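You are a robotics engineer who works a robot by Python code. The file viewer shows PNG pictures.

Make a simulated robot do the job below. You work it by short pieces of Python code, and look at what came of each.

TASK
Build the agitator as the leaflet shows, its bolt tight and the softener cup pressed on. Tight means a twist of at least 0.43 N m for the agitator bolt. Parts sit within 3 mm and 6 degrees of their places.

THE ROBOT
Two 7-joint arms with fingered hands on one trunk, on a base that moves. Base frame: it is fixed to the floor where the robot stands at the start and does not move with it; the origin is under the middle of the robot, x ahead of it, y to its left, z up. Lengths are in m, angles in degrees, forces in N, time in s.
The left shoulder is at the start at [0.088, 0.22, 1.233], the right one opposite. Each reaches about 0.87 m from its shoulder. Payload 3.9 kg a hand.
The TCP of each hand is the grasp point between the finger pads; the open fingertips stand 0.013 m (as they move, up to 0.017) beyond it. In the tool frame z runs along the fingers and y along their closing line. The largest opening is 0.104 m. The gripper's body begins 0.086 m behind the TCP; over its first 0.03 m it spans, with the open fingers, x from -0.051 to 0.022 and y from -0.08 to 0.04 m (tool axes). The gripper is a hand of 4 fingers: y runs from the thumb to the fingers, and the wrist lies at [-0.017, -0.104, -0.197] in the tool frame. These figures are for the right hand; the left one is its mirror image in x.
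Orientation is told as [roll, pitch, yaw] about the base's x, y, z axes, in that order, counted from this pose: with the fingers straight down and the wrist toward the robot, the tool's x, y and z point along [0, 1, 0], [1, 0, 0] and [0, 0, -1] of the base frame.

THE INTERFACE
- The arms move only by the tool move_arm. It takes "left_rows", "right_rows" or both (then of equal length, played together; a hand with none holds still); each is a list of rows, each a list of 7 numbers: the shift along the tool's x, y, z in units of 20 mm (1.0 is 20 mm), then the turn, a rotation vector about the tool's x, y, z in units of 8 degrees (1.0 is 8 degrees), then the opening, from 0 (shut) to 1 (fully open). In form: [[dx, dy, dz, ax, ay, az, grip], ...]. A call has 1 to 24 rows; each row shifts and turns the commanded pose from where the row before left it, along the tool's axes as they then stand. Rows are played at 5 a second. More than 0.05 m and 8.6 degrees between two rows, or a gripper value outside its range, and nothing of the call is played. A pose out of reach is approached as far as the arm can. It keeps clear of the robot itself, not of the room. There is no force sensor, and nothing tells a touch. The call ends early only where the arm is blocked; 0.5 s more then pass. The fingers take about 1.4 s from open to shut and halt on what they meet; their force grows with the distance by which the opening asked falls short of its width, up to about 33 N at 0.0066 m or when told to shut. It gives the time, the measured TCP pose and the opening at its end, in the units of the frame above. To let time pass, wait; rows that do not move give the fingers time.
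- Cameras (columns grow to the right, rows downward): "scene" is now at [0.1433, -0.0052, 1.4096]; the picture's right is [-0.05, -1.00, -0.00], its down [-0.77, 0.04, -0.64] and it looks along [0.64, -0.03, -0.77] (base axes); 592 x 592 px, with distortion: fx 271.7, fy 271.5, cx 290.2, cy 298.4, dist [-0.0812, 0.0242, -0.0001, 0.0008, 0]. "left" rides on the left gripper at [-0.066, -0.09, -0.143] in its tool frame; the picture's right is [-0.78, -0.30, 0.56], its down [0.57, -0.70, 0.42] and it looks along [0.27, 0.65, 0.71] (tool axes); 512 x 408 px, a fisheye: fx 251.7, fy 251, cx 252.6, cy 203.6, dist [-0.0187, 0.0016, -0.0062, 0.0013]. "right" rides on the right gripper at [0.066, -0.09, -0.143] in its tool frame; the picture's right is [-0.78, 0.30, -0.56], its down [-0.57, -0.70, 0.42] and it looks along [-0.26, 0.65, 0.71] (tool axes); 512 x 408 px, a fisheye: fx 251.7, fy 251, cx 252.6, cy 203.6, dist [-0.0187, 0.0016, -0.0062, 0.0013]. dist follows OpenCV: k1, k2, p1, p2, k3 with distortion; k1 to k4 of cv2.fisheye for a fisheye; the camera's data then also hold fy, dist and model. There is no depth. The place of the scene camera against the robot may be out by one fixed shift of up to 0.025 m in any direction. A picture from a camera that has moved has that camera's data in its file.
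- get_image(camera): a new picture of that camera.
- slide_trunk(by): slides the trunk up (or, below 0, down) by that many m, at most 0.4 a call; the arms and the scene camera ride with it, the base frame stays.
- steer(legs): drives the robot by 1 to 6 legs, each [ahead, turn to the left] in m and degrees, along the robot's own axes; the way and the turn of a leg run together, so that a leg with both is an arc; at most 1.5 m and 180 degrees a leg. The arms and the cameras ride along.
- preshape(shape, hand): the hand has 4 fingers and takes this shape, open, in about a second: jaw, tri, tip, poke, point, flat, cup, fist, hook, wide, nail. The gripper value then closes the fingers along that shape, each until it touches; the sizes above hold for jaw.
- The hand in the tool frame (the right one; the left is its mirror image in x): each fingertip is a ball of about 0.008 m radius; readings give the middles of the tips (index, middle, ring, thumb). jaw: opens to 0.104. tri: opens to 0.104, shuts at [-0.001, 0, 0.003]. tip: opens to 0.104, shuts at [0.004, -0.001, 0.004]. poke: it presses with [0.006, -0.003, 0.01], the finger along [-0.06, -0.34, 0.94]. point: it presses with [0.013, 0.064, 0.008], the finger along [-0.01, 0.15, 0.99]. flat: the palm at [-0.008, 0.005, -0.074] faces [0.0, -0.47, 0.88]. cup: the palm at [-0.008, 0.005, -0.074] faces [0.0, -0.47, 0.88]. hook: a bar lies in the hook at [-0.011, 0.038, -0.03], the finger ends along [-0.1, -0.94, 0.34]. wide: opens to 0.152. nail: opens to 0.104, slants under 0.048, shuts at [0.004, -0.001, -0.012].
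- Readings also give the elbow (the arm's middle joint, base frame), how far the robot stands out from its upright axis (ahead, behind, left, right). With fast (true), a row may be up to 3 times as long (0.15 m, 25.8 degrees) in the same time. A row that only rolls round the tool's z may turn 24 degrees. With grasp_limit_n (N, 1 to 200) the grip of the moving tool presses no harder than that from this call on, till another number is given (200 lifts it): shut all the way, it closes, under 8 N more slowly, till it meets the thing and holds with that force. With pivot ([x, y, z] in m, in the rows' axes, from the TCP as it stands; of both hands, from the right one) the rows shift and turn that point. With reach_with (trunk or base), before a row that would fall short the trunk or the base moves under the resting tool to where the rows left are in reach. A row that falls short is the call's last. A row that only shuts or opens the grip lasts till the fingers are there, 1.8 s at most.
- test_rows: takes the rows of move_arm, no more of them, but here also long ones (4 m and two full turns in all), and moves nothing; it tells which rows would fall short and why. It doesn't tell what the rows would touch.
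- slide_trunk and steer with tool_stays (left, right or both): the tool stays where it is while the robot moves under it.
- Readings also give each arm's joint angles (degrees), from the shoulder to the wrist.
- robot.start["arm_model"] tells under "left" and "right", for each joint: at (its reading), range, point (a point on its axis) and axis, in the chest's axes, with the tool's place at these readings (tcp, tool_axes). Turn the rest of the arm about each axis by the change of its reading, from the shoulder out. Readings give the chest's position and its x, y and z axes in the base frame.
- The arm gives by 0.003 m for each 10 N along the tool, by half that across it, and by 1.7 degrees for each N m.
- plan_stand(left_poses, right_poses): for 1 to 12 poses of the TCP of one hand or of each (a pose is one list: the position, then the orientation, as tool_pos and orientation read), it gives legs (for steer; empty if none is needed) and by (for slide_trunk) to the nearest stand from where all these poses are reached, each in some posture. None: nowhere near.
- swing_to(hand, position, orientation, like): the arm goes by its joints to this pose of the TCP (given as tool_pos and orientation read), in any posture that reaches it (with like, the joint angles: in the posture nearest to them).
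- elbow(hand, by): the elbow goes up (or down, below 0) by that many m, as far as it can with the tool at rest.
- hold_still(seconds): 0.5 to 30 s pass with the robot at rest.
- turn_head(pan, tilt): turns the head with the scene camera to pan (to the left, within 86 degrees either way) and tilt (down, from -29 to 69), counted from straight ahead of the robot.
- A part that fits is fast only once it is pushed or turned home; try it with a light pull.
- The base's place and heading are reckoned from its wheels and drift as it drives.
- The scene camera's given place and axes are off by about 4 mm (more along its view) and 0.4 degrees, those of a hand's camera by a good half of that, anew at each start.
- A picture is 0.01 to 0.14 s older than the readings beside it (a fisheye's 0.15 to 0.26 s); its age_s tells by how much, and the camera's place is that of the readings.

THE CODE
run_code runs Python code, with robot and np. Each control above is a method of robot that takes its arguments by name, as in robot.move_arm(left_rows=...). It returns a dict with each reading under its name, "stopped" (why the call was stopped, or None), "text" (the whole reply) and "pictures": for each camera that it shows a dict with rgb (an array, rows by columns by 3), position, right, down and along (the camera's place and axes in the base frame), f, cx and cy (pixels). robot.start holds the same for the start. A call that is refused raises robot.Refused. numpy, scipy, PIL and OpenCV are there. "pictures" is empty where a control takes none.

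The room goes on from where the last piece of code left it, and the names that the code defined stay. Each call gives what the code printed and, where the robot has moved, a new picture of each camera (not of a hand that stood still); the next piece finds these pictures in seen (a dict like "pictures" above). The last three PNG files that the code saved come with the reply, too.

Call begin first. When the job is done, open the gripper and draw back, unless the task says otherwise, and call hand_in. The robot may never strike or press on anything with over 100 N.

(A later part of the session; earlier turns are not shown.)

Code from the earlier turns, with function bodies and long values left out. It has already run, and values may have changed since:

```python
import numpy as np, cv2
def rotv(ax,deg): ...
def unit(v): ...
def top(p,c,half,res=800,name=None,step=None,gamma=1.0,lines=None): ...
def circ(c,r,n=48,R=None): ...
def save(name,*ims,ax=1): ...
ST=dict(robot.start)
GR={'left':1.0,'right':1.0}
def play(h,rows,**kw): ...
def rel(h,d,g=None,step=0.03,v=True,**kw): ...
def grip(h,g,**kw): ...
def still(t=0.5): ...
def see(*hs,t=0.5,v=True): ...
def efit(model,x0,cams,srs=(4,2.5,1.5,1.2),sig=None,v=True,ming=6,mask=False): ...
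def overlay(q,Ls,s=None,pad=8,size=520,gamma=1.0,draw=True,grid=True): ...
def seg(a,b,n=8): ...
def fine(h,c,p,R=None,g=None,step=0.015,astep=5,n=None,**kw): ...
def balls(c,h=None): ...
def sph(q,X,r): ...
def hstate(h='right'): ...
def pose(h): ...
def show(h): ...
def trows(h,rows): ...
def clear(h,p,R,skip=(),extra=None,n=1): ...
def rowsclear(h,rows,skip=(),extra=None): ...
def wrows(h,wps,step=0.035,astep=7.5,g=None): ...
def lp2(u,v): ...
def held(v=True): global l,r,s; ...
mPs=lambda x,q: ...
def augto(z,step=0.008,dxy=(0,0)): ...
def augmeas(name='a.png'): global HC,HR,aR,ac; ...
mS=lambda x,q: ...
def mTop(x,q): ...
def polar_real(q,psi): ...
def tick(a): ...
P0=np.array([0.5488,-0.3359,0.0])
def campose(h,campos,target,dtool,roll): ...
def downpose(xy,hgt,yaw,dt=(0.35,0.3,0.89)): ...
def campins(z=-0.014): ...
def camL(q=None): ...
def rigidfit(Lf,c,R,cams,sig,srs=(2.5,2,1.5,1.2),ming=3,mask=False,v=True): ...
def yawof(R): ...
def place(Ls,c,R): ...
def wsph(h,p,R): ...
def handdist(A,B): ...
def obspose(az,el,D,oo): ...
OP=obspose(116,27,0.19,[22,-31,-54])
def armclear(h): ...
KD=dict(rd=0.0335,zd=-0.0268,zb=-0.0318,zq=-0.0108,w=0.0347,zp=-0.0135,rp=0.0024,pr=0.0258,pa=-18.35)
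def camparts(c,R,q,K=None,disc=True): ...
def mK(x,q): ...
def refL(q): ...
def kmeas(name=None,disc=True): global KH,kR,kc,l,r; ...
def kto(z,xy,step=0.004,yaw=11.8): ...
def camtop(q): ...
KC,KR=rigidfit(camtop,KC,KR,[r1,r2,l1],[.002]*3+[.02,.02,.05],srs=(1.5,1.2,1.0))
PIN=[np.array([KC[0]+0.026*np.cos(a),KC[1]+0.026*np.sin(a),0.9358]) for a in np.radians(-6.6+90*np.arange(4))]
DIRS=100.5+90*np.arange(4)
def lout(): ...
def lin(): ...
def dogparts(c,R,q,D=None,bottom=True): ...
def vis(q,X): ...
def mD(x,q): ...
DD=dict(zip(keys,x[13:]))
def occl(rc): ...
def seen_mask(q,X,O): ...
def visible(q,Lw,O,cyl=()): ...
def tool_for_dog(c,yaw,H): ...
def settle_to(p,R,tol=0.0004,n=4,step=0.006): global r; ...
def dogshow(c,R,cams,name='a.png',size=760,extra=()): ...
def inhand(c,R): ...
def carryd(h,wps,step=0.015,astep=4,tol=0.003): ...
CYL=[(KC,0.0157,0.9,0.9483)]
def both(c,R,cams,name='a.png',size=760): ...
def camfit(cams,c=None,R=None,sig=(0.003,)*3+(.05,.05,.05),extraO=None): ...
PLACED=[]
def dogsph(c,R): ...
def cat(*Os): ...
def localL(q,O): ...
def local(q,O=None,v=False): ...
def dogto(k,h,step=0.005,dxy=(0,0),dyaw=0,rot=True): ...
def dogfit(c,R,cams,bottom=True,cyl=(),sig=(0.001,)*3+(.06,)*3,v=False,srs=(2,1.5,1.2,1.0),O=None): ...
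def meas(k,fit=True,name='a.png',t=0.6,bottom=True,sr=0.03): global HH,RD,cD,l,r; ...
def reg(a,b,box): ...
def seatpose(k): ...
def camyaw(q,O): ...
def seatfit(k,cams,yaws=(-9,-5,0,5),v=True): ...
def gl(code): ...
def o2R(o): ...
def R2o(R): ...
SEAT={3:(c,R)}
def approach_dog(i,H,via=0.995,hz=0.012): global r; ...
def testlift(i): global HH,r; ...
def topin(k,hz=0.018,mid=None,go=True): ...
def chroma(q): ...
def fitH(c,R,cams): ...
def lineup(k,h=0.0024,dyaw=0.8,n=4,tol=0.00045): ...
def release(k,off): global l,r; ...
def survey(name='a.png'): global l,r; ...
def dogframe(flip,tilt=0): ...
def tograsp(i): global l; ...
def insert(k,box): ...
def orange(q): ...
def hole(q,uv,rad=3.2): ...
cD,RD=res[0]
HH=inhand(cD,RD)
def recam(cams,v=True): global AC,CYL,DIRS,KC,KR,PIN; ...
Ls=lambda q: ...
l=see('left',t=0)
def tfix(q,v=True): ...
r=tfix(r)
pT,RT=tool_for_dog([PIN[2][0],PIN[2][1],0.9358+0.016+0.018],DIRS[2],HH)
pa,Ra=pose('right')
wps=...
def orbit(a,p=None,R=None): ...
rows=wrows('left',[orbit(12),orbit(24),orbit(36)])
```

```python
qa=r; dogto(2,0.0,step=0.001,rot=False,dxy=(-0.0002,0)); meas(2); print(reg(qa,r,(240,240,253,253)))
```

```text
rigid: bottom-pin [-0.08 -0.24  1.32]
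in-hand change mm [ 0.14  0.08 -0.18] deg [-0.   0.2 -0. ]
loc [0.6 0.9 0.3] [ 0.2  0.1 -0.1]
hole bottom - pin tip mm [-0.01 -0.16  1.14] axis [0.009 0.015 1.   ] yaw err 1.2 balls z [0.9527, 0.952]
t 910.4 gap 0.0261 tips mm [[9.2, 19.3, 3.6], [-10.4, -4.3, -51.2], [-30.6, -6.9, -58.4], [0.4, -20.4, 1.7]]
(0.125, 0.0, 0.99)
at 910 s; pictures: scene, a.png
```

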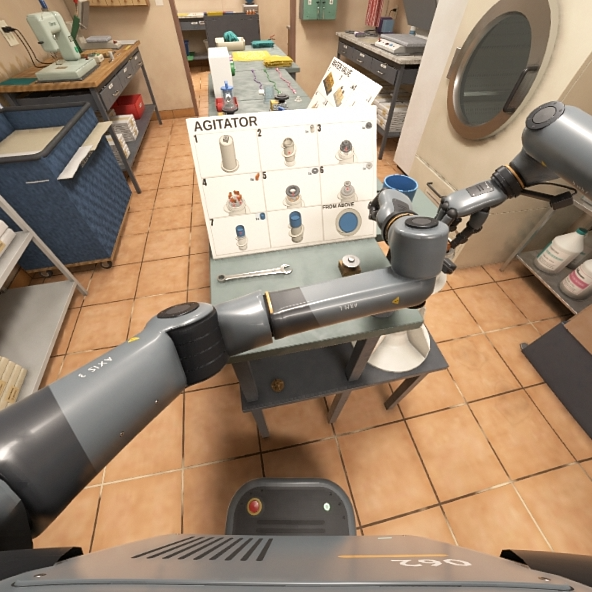

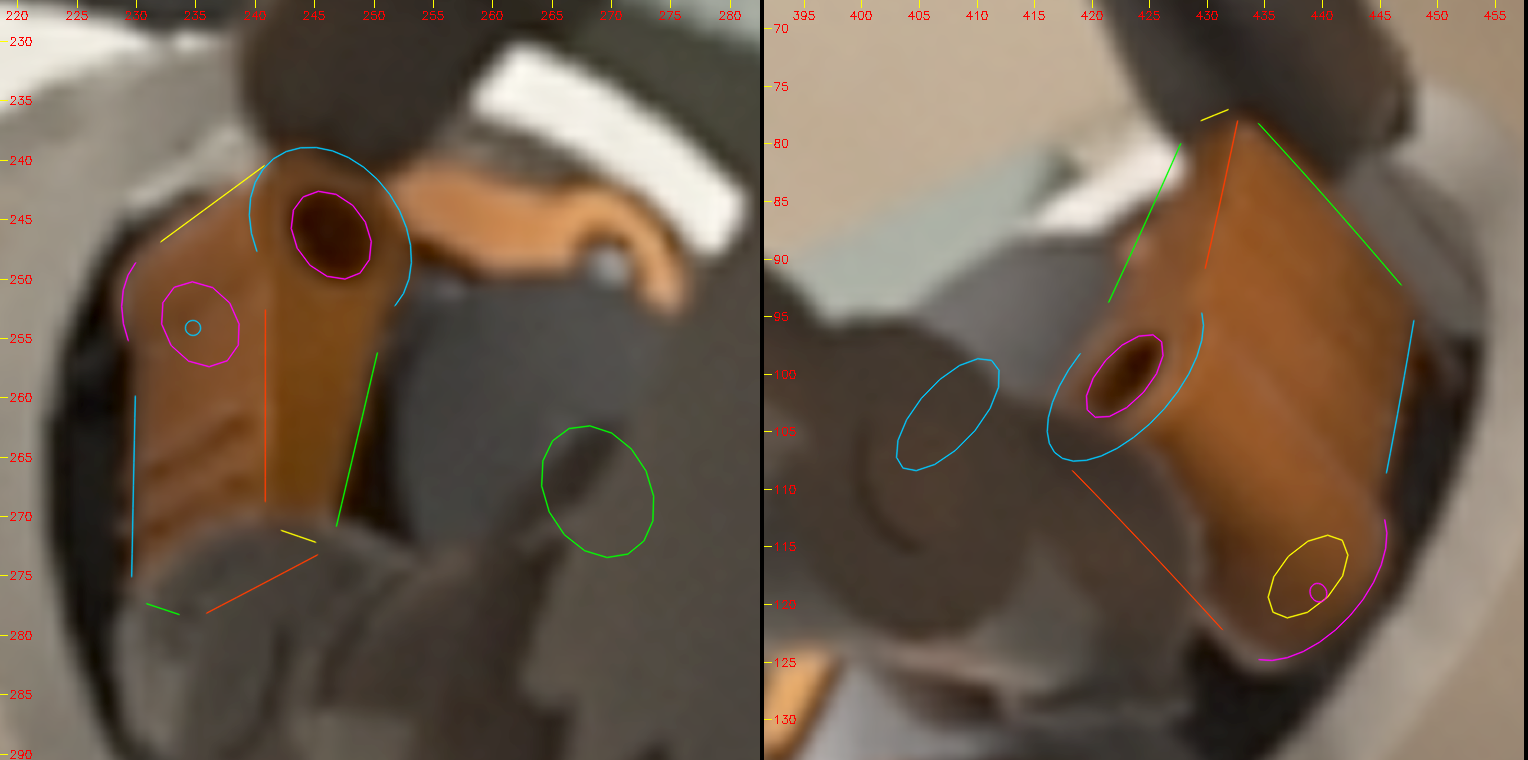

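```python
dogto(2,-0.0012,step=0.001,rot=False,dxy=(-0.0002,0)); meas(2); d_=reg(qa,r,(240,240,253,253)); print(d_)
b=cD-RD[:,2]*DD['H']-PIN[2]
if b[2]<-0.0002 and np.hypot(d_[0],d_[1])<0.8:
    dogto(2,b[2]-min(balls(r)[0][2]-0.9455,balls(r)[3][2]-0.9467),step=0.0012,rot=False); meas(2); print(reg(qa,r,(240,240,253,253)))
```

```text
rigid: bottom-pin [ 0.21  0.35 -0.91]
in-hand change mm [0.03 0.01 0.01] deg [-0.1  0.3  0. ]
loc [0.6 0.9 0.2] [ 0.2  0.1 -0.1]
hole bottom - pin tip mm [ 0.16  0.35 -0.91] axis [0.013 0.016 1.   ] yaw err 1.2 balls z [0.9504, 0.95]
t 911.8 gap 0.0261 tips mm [[7.9, 19.5, 3.8], [-10.4, -4.3, -51.2], [-30.6, -6.9, -58.4], [0.4, -20.4, 1.7]]
(0.125, 0.0, 0.96)
rigid: bottom-pin [-0.02 -0.11 -4.15]
in-hand change mm [ 0.14  0.27 -0.31] deg [-0.6 -0.3  0. ]
loc [ 0.5  1.  -0.1] [ 0.2  0.  -0.1]
hole bottom - pin tip mm [ 0.19  0.01 -4.46] axis [0.008 0.026 1.   ] yaw err 1.3 balls z [0.9472, 0.9467]
t 913.3 gap 0.0262 tips mm [[7.9, 19.5, 3.8], [-10.4, -4.3, -51.2], [-30.6, -6.9, -58.4], [0.4, -20.4, 1.7]]
(-0.125, -0.125, 0.85)
at 913 s; pictures: scene, right, a.png
```

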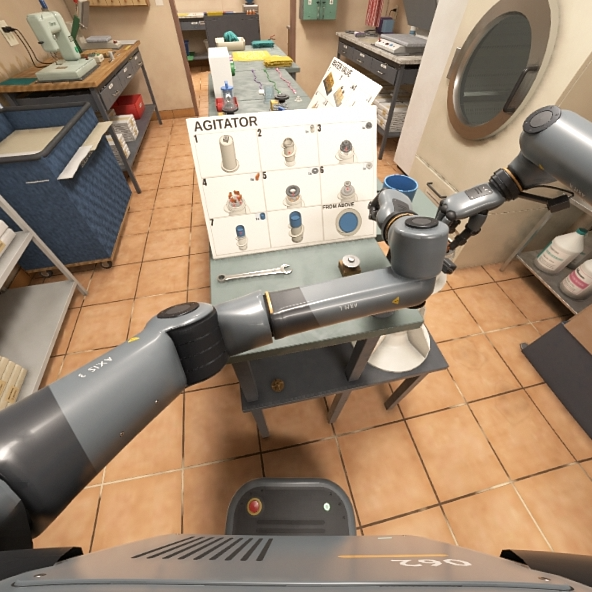

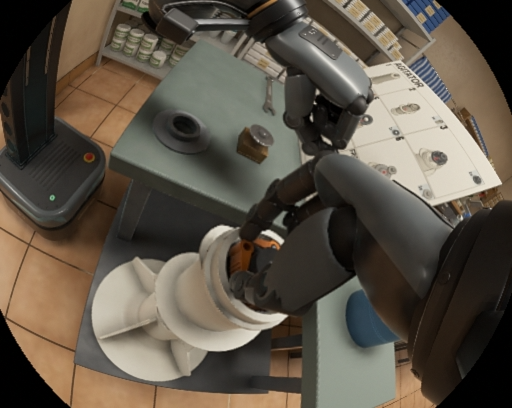

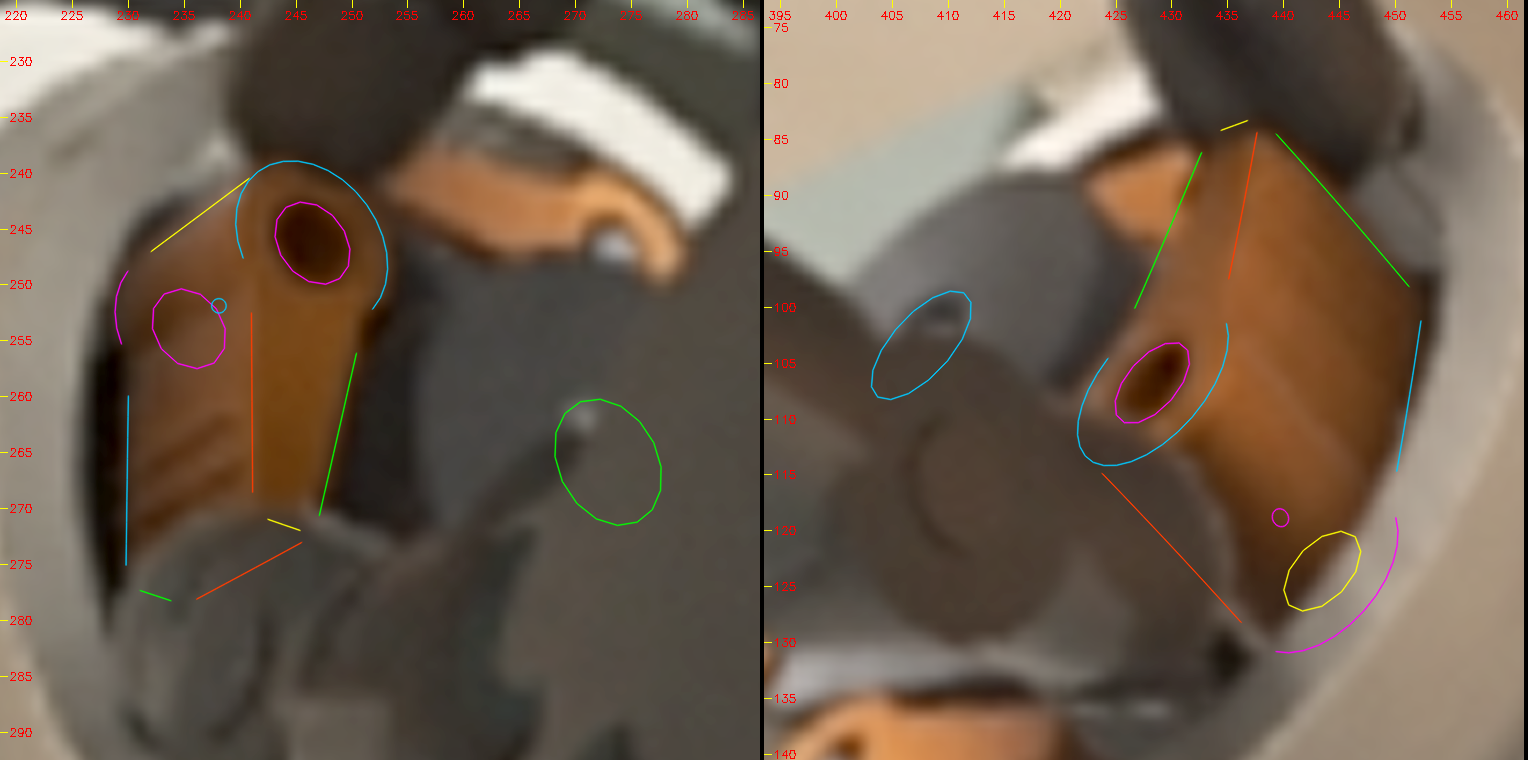

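```python
grip('right',0.30); still(0.8); rel('right',[0,0,0.012],step=0.004,v=False); rel('right',[0,0,0.018],step=0.01,v=False); rel('right',[0.08,0.005,0.0],step=0.02)
SEAT[2]=seatpose(2)
def survey(name='a.png',both=True):
    global r,l
    r,l=see('right','left',t=0.6,v=False); O=cat(occl(r),*[dogsph(*d) for d in SEAT.values()]); r,l=local(r,O),local(l,O); recam([r,l]); r,l=local(r,O),local(l,O); print('loc',(r['loc']*1000).round(1),(l['loc']*1000).round(1))
    for k in sorted(SEAT): SEAT[k]=seatfit(k,[r,l] if both else [r])
    PLACED[:]=list(SEAT.values())
    Ls=lambda q:sum([place(dogparts(c,R,q,bottom=False)[:5],c,R) for c,R in SEAT.values()],[])
    save(name,overlay(r,Ls(r),size=520,gamma=0.8,pad=10),top(r,[KC[0],KC[1],0.937],0.045,res=520),overlay(l,Ls(l),size=520,gamma=0.8,pad=10))
survey()
```

```text
right gap 0.0303 tips [[0.0093, 0.0221, 0.0041], [-0.0104, -0.0043, -0.0512], [-0.0306, -0.0069, -0.0584], [-0.0009, -0.021, 0.0019]]
right pos [ 0.5862 -0.337   0.9793] ori [ 1.6 -3.6 87.4] gap 0.0301 q [81.3, 44.3, -54.2, 20.8, 115.4, -99.7, -89.5] elb [ 0.274 -0.332  1.18 ] t 918.4
cam shift mm [0.03 0.04] turn -1.41 rim shift [-0.02 -0.01] cam yaw 8.5 DIRS0 97.0
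loc [ 0.   0.  -0.1] [ 0. -0. -0.]
dog on pin 0 top centre - nominal mm [0.15 0.49 0.54] coarse 2 yaw err 5.2
dog on pin 1 top centre - nominal mm [-0.96 -0.12  0.04] coarse 4 yaw err 4.4
dog on pin 2 top centre - nominal mm [-0.14 -0.7  -0.02] coarse 3 yaw err 4.9
dog on pin 3 top centre - nominal mm [ 1.07 -0.06  0.07] coarse -4 yaw err -2.2
at 919 s; pictures: scene, right, a.png
```

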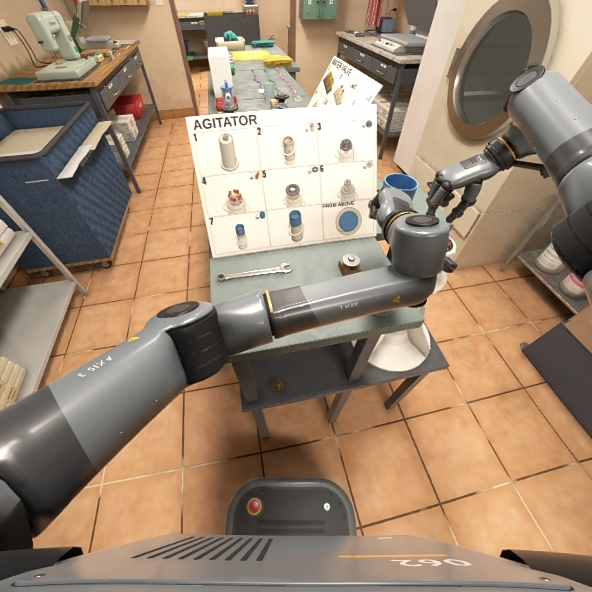

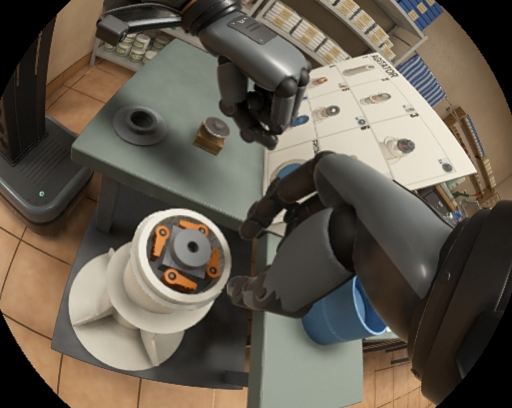

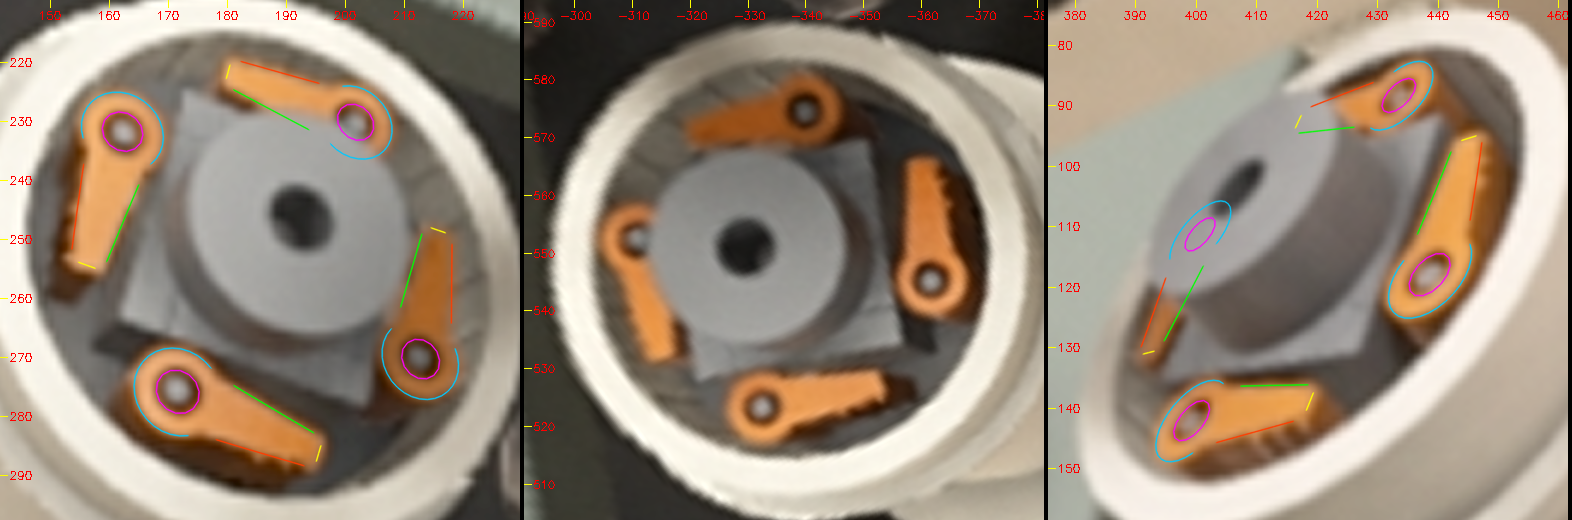

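```python
lout()
wps=[([0.575,-0.34,1.0],o2R([0,-2,60])),([0.60,-0.385,1.0],o2R([0,-2,20])),([0.625,-0.40,0.99],o2R([0,0,0]))]
rows=wrows('right',wps,g=0.7); print(rowsclear('right',rows)); trows('right',rows); play('right',rows); show('right'); print(armclear('right'))
def topsurvey(name='a.png'):
    """cam angle from the four holes, dog angles from their outlines"""
    global r,KC,KR,PIN,DIRS,CYL
    r=see('right',t=0.6,v=False); O=cat(occl(r),*[dogsph(*d) for d in SEAT.values()]); r=local(r,O)
    F={k:seatfit(k,[r],v=False) for k in range(4)}
    a=np.mean([(np.degrees(np.arctan2(*(F[k][0]-KC)[[1,0]])-np.arctan2(*(PIN[k]-KC)[[1,0]]))+180)%360-180 for k in range(4)])
    Rz=rotv([0,0,1],a); PIN=[KC+Rz@(p_-KC) for p_ in PIN]; DIRS=DIRS+a; KR=Rz@KR
    r=local(r,O)
    for k in range(4): SEAT[k]=seatfit(k,[r],v=False)
    cy=np.degrees(np.arctan2(KR[1,0],KR[0,0]))
    print('cam yaw by holes %.1f, by block edges %.1f'%(cy,camyaw(r,O)),'dogs vs face',[round((np.degrees(np.arctan2(SEAT[k][1][1,0],SEAT[k][1][0,0]))-cy-90*(k+1)+180)%360-180,1) for k in range(4)],'top z',[round(SEAT[k][0][2],4) for k in range(4)])
    PLACED[:]=list(SEAT.values())
    save(name,overlay(r,sum([place(dogparts(c,R,r,bottom=False)[:5],c,R) for c,R in SEAT.values()],[]),size=760,gamma=0.8,pad=10),top(r,[KC[0],KC[1],0.937],0.042,res=760))
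topsurvey(); topsurvey()
```

```text
left pos [0.4725 0.0986 1.0297] ori [ -0.2 -10.1 -34.9] gap 0.0 q [39.1, 56.8, -29.1, 128.4, 55.5, -71.1, 29.7] elb [0.165 0.435 1.06 ] t 922.1
{'boss': 0.028, 'post': 0.051}
13 every row is in reach
right pos [ 0.6257 -0.4007  0.9898] ori [0.2 0.2 0. ] gap 0.0745 q [76.5, 77.4, -78.2, 82.4, 83.4, -48.9, 27.4] elb [ 0.173 -0.456  1.206] t 925.1
('boss', 0.199)
Traceback (most recent call last):
  File "code167", line 17, in <module>
    topsurvey(); topsurvey()
    ~~~~~~~~~^^
  File "code167", line 14, in topsurvey
    print('cam yaw by holes %.1f, by block edges %.1f'%(cy,camyaw(r,O)),'dogs vs face',[round((np.degrees(np.arctan2(SEAT[k][1][1,0],SEAT[k][1][0,0]))-cy-90*(k+1)+180)%360-180,1) for k in range(4)],'top z',[round(SEAT[k][0][2],4) for k in range(4)])
                                                           ~~~~~~^^^^^
  File "code125", line 8, in camyaw
    x=efit(lambda x,qq:[X@rotv([0,0,1],np.degrees(x[2])).T+KC+[x[0],x[1],0] for X in L],[0,0,0],[q],srs=(2,1.5,1.2),sig=(0.001,0.001,0.05),v=False,ming=4)
ValueError: need at least one array to concatenate
at 926 s; pictures: scene, right, left
```

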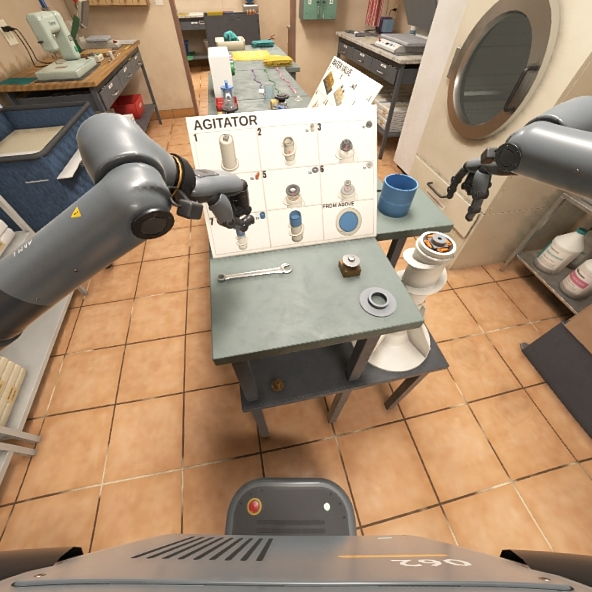

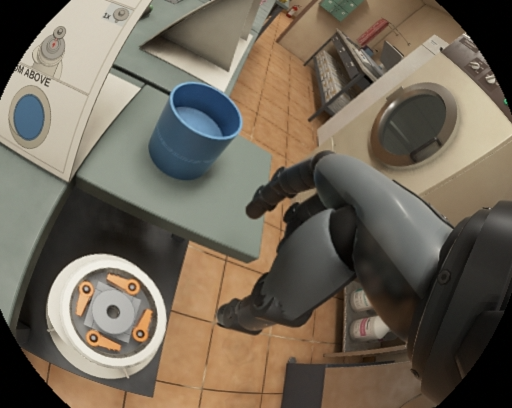

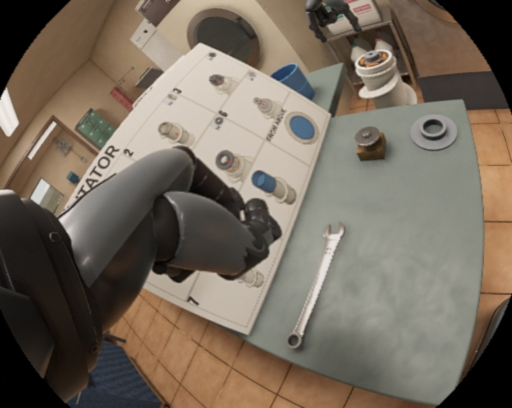

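```python
def camyaw(q,O):
    w=KD['w']/2; L=[]
    for k in range(4): L+=place([seg([w,-w*0.9,KD['zq']],[w,w*0.9,KD['zq']],14)@rotv([0,0,1],90*k).T],KC,KR)
    L=[X-KC for X in visible(q,L,occl(r),[(KC,0.0160,0.9,KC[2]+0.0005)])]
    x=efit(lambda x,qq:[X@rotv([0,0,1],np.degrees(x[2])).T+KC+[x[0],x[1],0] for X in L],[0,0,0],[q],srs=(1.5,1.2,1.0),sig=(0.001,0.001,0.05),v=False,ming=3)
    return np.degrees(x[2])+np.degrees(np.arctan2(KR[1,0],KR[0,0]))
topsurvey(); topsurvey()
```

```text
cam yaw by holes 11.1, by block edges 9.5 dogs vs face [np.float64(-0.1), np.float64(1.6), np.float64(-0.4), np.float64(-6.1)] top z [np.float64(0.9378), np.float64(0.9375), np.float64(0.9375), np.float64(0.9369)]
cam yaw by holes 11.1, by block edges 9.5 dogs vs face [np.float64(0.0), np.float64(2.0), np.float64(-0.3), np.float64(-6.1)] top z [np.float64(0.9378), np.float64(0.9375), np.float64(0.9375), np.float64(0.9369)]
at 927 s; pictures: scene, a.png
```

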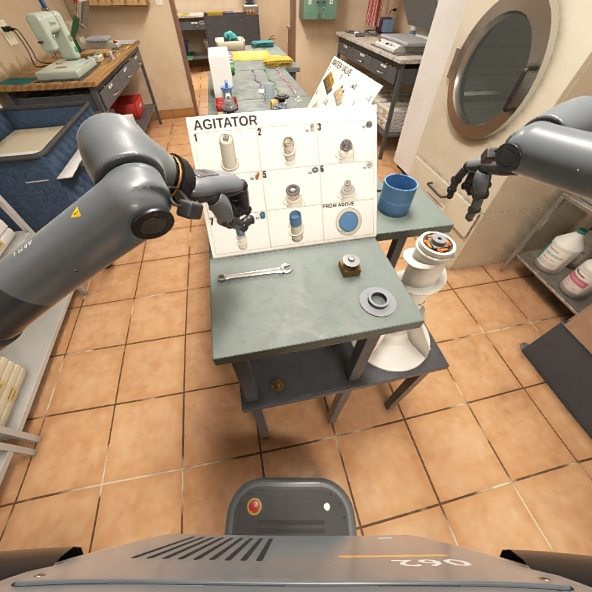

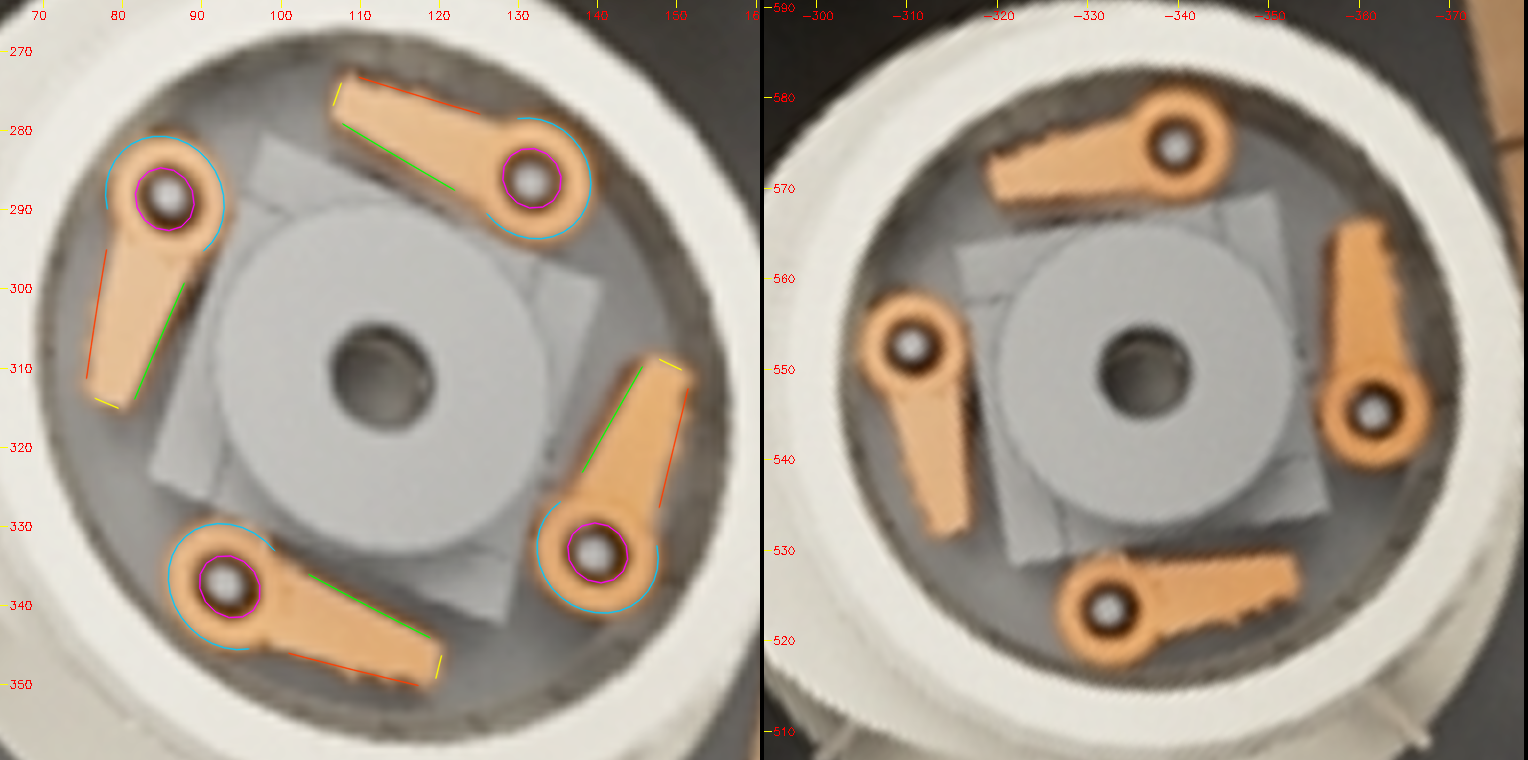

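```python
KR=rotv([0,0,1],9.5); DIRS=np.array([100.5,190.5,280.5,370.5])
hstate()
TIP=np.array(ST['right_fingertips'][0]); print(TIP)
def tippose(X,R,tip=None): tip=TIP if tip is None else tip; return np.array(X)-R@tip,R
def dogpt(k,x,y,z): c,R=SEAT[k]; u=unit(R[:,0]*[1,1,0]); n=np.array([-u[1],u[0],0]); P_=c+u*x+n*y; return np.array([P_[0],P_[1],z])
for o in ([10,0,0],[-10,0,0]):
    R=o2R(o); print(o,(R@[0,0,-1]).round(2))
Rn=o2R([10,0,0]); X=dogpt(3,0.0165,-0.001,0.955); p,R=tippose(X,Rn); print(X,p,'thumb',p+R@np.array(ST['right_fingertips'][3]),[p+R@np.array(t_) for t_ in ST['right_fingertips'][1:3]])
```

```text
t 926.9 gap 0.0745 tips mm [[10.8, 42.9, 3.6], [-11.2, -3.8, -45.6], [-30.6, -6.9, -53.9], [-0.1, -45.1, 1.9]]
[0.0108 0.0429 0.0036]
[10, 0, 0] [ 0.   -0.17  0.98]
[-10, 0, 0] [0.   0.17 0.98]
[ 0.562  -0.3614  0.955 ] [ 0.5191 -0.3726  0.9567] thumb [ 0.474  -0.3724  0.9548] [array([ 0.5153, -0.3916,  0.9996]), array([ 0.5122, -0.4121,  1.0044])]
at 927 s; pictures: none, as the robot has not moved
```

```python
def lsee():
    global r
    r=see('right',t=0.6,v=False); O=cat(occl(r),*[dogsph(*d) for d in SEAT.values()])
    L0=localL(r,O)
    for k,(c,R) in SEAT.items(): L0+=visible(r,place(dogparts(c,R,r,bottom=False)[:2],c,R),occl(r),[(KC,0.0165,0.9,0.9491)])
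    x=efit(lambda x,qq:[L+x for L in L0],[0,0,0],[r],srs=(3,2,1.5,1.2),sig=(0.001,)*3,v=False,ming=4)
    r=dict(r); r['position']=r['position']-x; r['tp']=r['tp']-x; r['loc']=x; r['L0']=L0
    return r['tp']+r['tR']@TIP
def tipto(X,R=None,step=0.004):
    R=r['tR'] if R is None else R; fine('right',r,np.array(X)-R@TIP,R,step=step,astep=3); b=lsee(); print('ball',b.round(4),'err mm',((b-X)*1000).round(2),'loc',(r['loc']*1000).round(1)); return b
rows=wrows('right',[([0.56,-0.385,0.995],Rn),(p+[0,0,0.03],Rn),(p+[0,0,0.005],Rn)],step=0.02); print(rowsclear('right',rows,skip=('post','boss','auger'))); play('right',rows); show('right')
print(lsee()); tipto(dogpt(3,0.0165,-0.001,0.950),Rn)
def tipshow(k,name='a.png'):
    c,R=SEAT[k]; save(name,overlay(r,place(dogparts(c,R,r,bottom=False)[:5],c,R)+[sph(r,r['tp']+r['tR']@TIP,0.008),circ(KC,0.0157,30)],size=900,gamma=0.6,pad=10))
tipshow(3)
```

```text
{'cup': 0.086, 'side': 0.102}
right pos [ 0.5189 -0.3718  0.9605] ori [ 9.8  0.1 -0.3] gap 0.0745 q [67.9, 97.5, -78.3, 110.7, 83.4, -37.5, 39.8] elb [ 0.076 -0.494  1.229] t 929.2
[ 0.5627 -0.3601  0.959 ]
ball [ 0.5625 -0.3613  0.9502] err mm [0.48 0.06 0.18] loc [-0.4  0.2  0.3]
at 931 s; pictures: scene, right, a.png
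```

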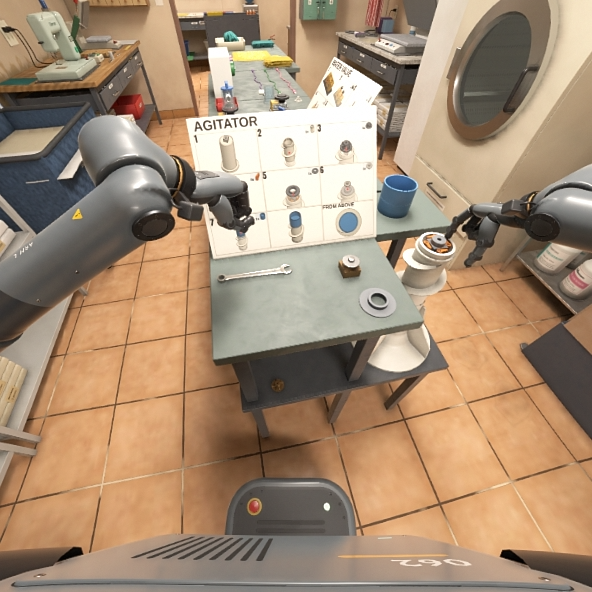

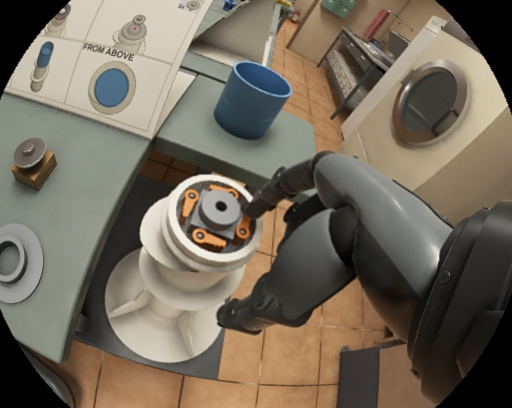

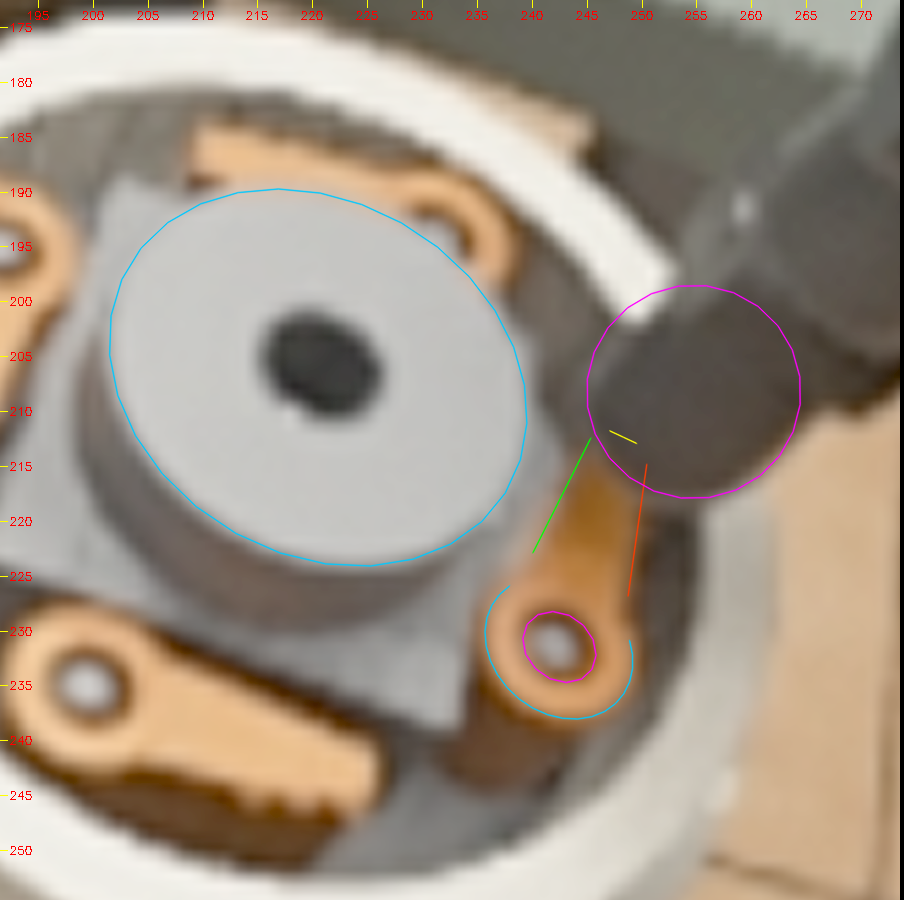

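```python
tipto(dogpt(3,0.0165,-0.001,0.9465),step=0.002)
b=tipto(dogpt(3,0.0165,-0.001,0.9440),step=0.001); hstate(); tipshow(3)
```

```text
ball [ 0.5618 -0.3613  0.9468] err mm [-0.21  0.02  0.27] loc [-0.4  0.2 -0. ]
ball [ 0.563  -0.3615  0.9445] err mm [ 1.04 -0.12  0.49] loc [-0.4  0.1  0.1]
t 934.4 gap 0.0752 tips mm [[10.8, 42.9, 3.6], [-11.2, -3.8, -45.6], [-30.6, -6.9, -53.9], [-0.1, -45.1, 1.9]]
at 934 s; pictures: scene, right, a.png
```

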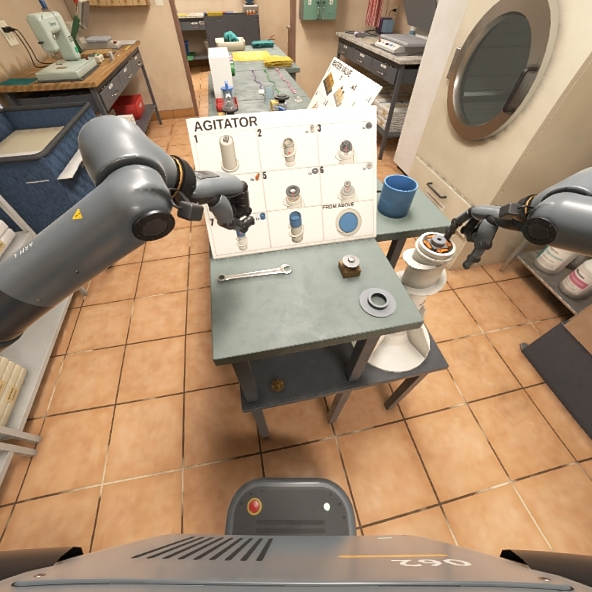

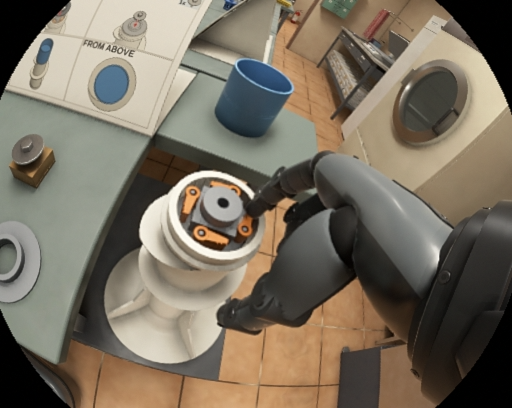

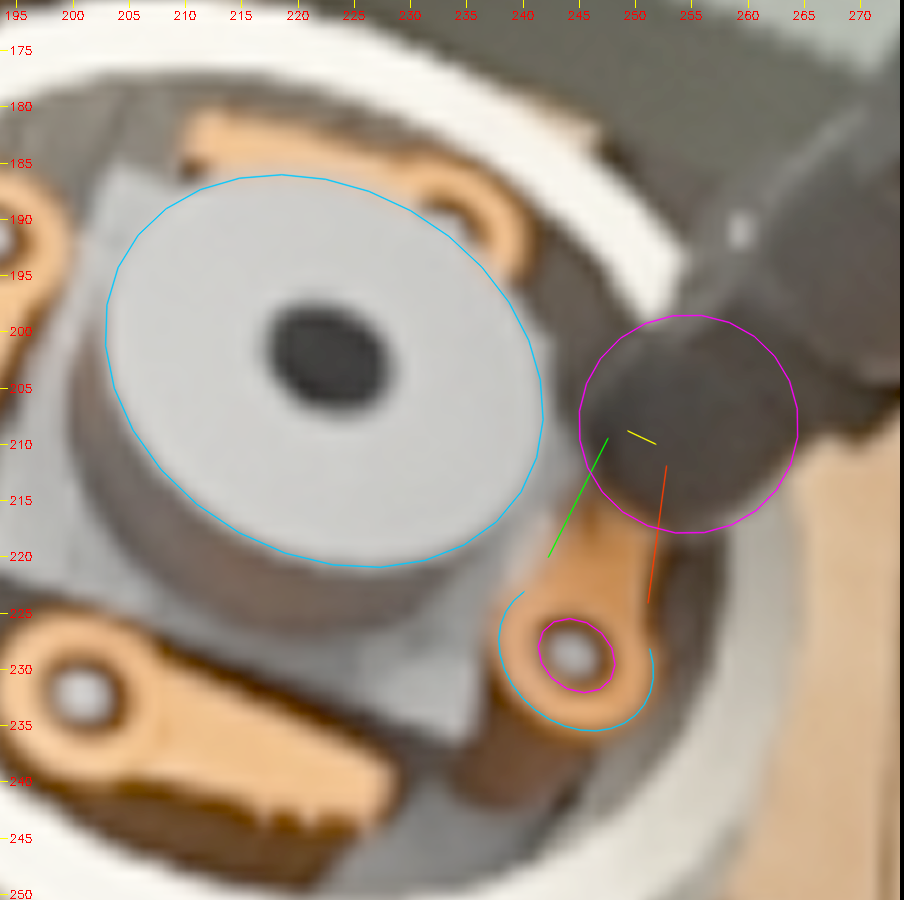

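```python
def drag(k,dy,dz=0.0007):
    c,R=SEAT[k]; u=unit(R[:,0]*[1,1,0]); n=np.array([-u[1],u[0],0]); tR=r['tR']; g=GR['right']
    row=lambda d:[*(tR.T@np.array(d)/0.02),0,0,0,g]
    play('right',[row([0,0,-dz]),row([0,0,0]),row(n*dy/2),row(n*dy/2),row([0,0,0]),row([0,0,0]),row([0,0,0.002]),row([0,0,0.004]),row([0,0,0.01])])
drag(3,0.0016)
back=pose('right')
VIEW=([0.625,-0.40,0.99],o2R([0,0,0]))
def toview(): play('right',wrows('right',[(pose('right')[0]*[1,1,0]+[0,0,0.995],pose('right')[1]),VIEW]))
toview(); topsurvey()
```

```text
cam yaw by holes 9.2, by block edges 9.3 dogs vs face [np.float64(2.0), np.float64(5.1), np.float64(2.0), np.float64(1.5)] top z [np.float64(0.9379), np.float64(0.9375), np.float64(0.9376), np.float64(0.9365)]
at 939 s; pictures: scene, right, a.png
```

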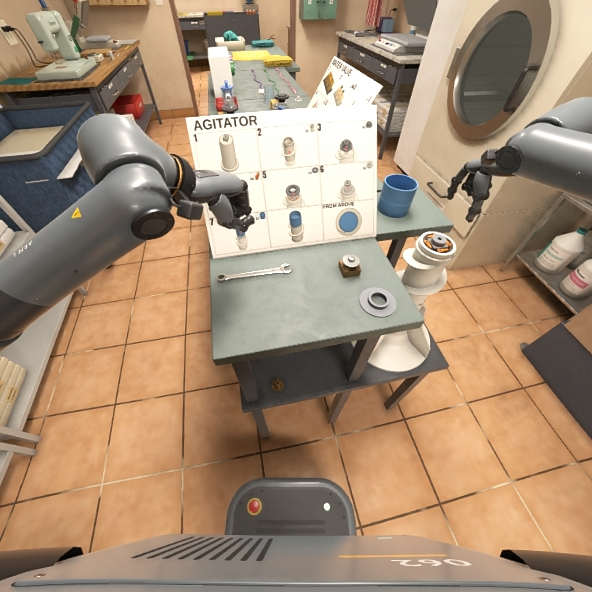

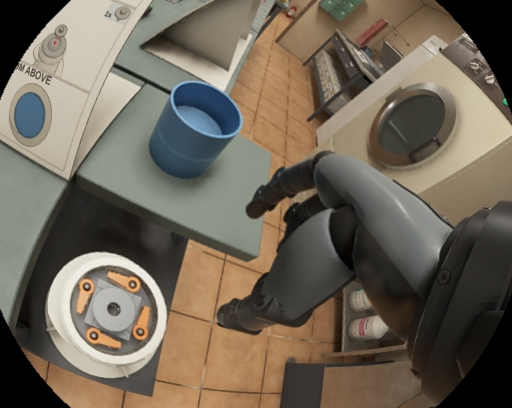

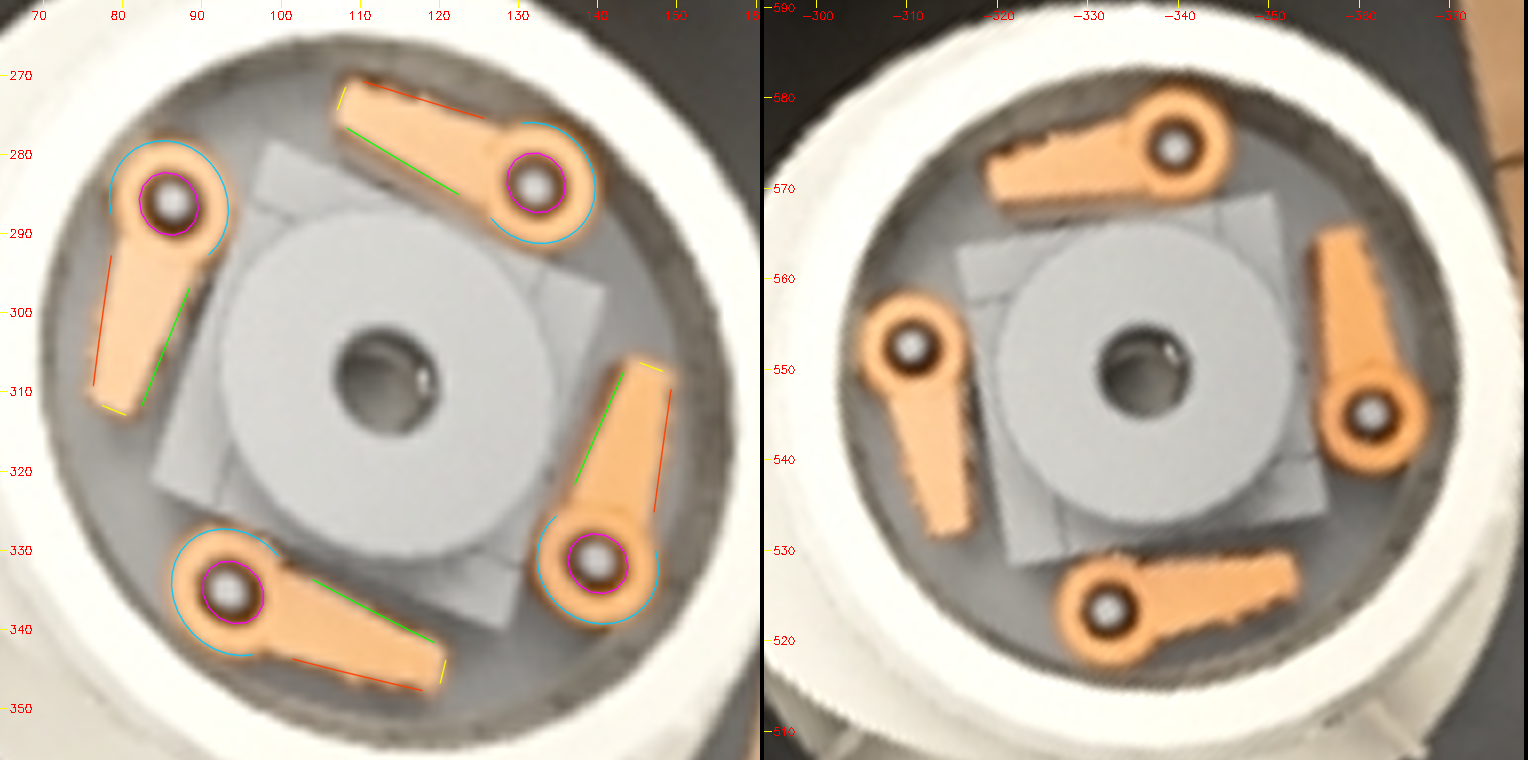

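```python
Rn=o2R([-8,0,0]); X=dogpt(1,0.0165,-0.0016,0.955); p,R=tippose(X,Rn); print(X,np.hypot(*(X-KC)[:2]))
rows=wrows('right',[([p[0]+0.03,p[1],0.995],Rn),(p+[0,0,0.03],Rn),(p+[0,0,0.005],Rn)],step=0.02); print(rowsclear('right',rows,skip=('post','boss','auger'))); trows('right',rows); play('right',rows); show('right')
print(lsee()); tipto(dogpt(1,0.0165,-0.0016,0.953),Rn); tipto(dogpt(1,0.0165,-0.0016,0.9475),step=0.002); tipshow(1)
```

```text
[ 0.5357 -0.3128  0.955 ] 0.026809995601190014
{'cup': 0.085, 'side': 0.105, 'table': 0.092}
11 every row is in reach
right pos [ 0.4942 -0.3246  0.9651] ori [-7.6  0.1 -0.2] gap 0.0746 q [71.0, 94.8, -80.7, 123.5, 56.7, -54.1, 58.5] elb [ 0.091 -0.492  1.227] t 941.1
[ 0.5383 -0.3141  0.9597]
ball [ 0.5359 -0.3129  0.9539] err mm [ 0.24 -0.11  0.88] loc [-0.6 -0.1  0.3]
ball [ 0.5358 -0.3117  0.9479] err mm [0.13 1.1  0.42] loc [-0.3 -0.2  0.1]
at 945 s; pictures: scene, right, a.png
```

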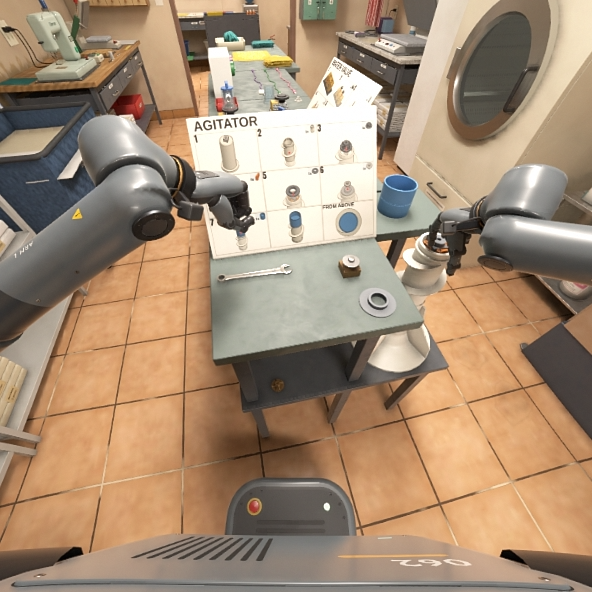

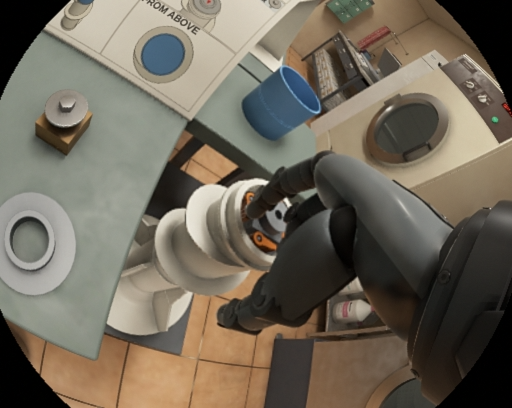

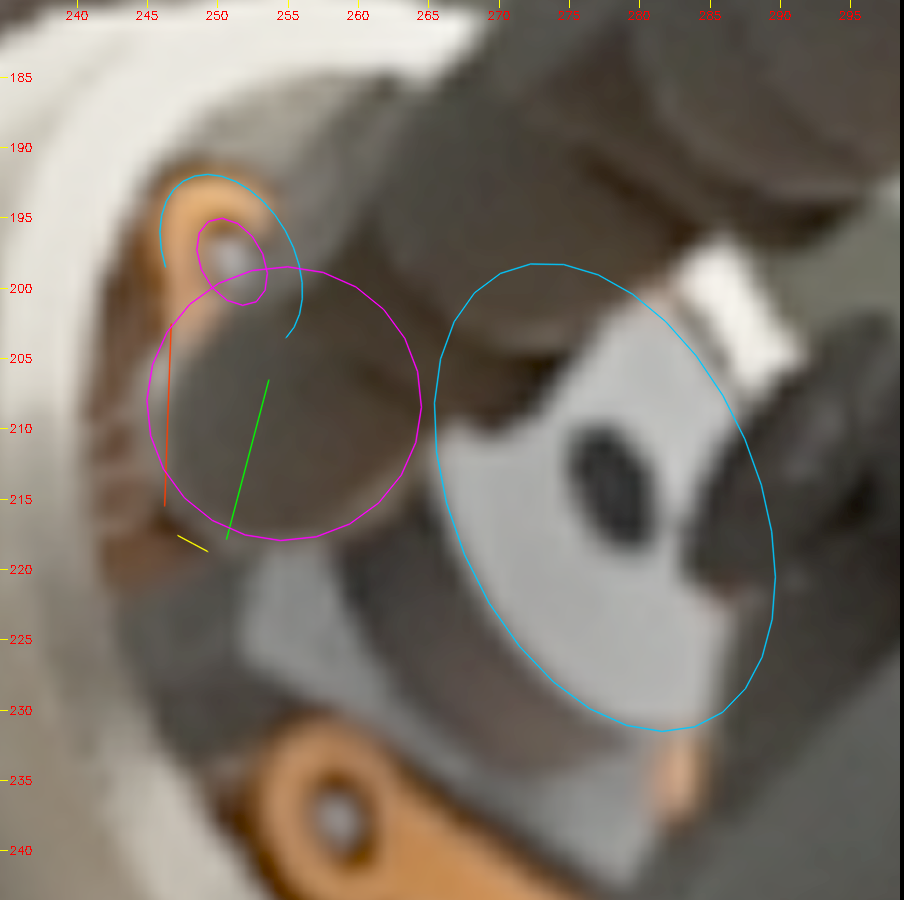

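```python
tipto(dogpt(1,0.0165,-0.0012,0.9465),step=0.002); b=tipto(dogpt(1,0.0165,-0.0012,0.9447),step=0.001)
drag(1,-0.0009,dz=float(np.clip(b[2]-0.9438,0.0003,0.002))); toview(); topsurvey()
```

```text
ball [ 0.5355 -0.3125  0.9468] err mm [-0.29  0.7   0.32] loc [-0.3 -0.2  0. ]
ball [ 0.5358 -0.3127  0.9464] err mm [0.05 0.53 1.68] loc [ 0.  -0.2  0.2]
cam yaw by holes 8.9, by block edges 9.1 dogs vs face [np.float64(2.7), np.float64(6.2), np.float64(2.0), np.float64(1.3)] top z [np.float64(0.9378), np.float64(0.9378), np.float64(0.9374), np.float64(0.9365)]
at 952 s; pictures: scene, right, a.png
```

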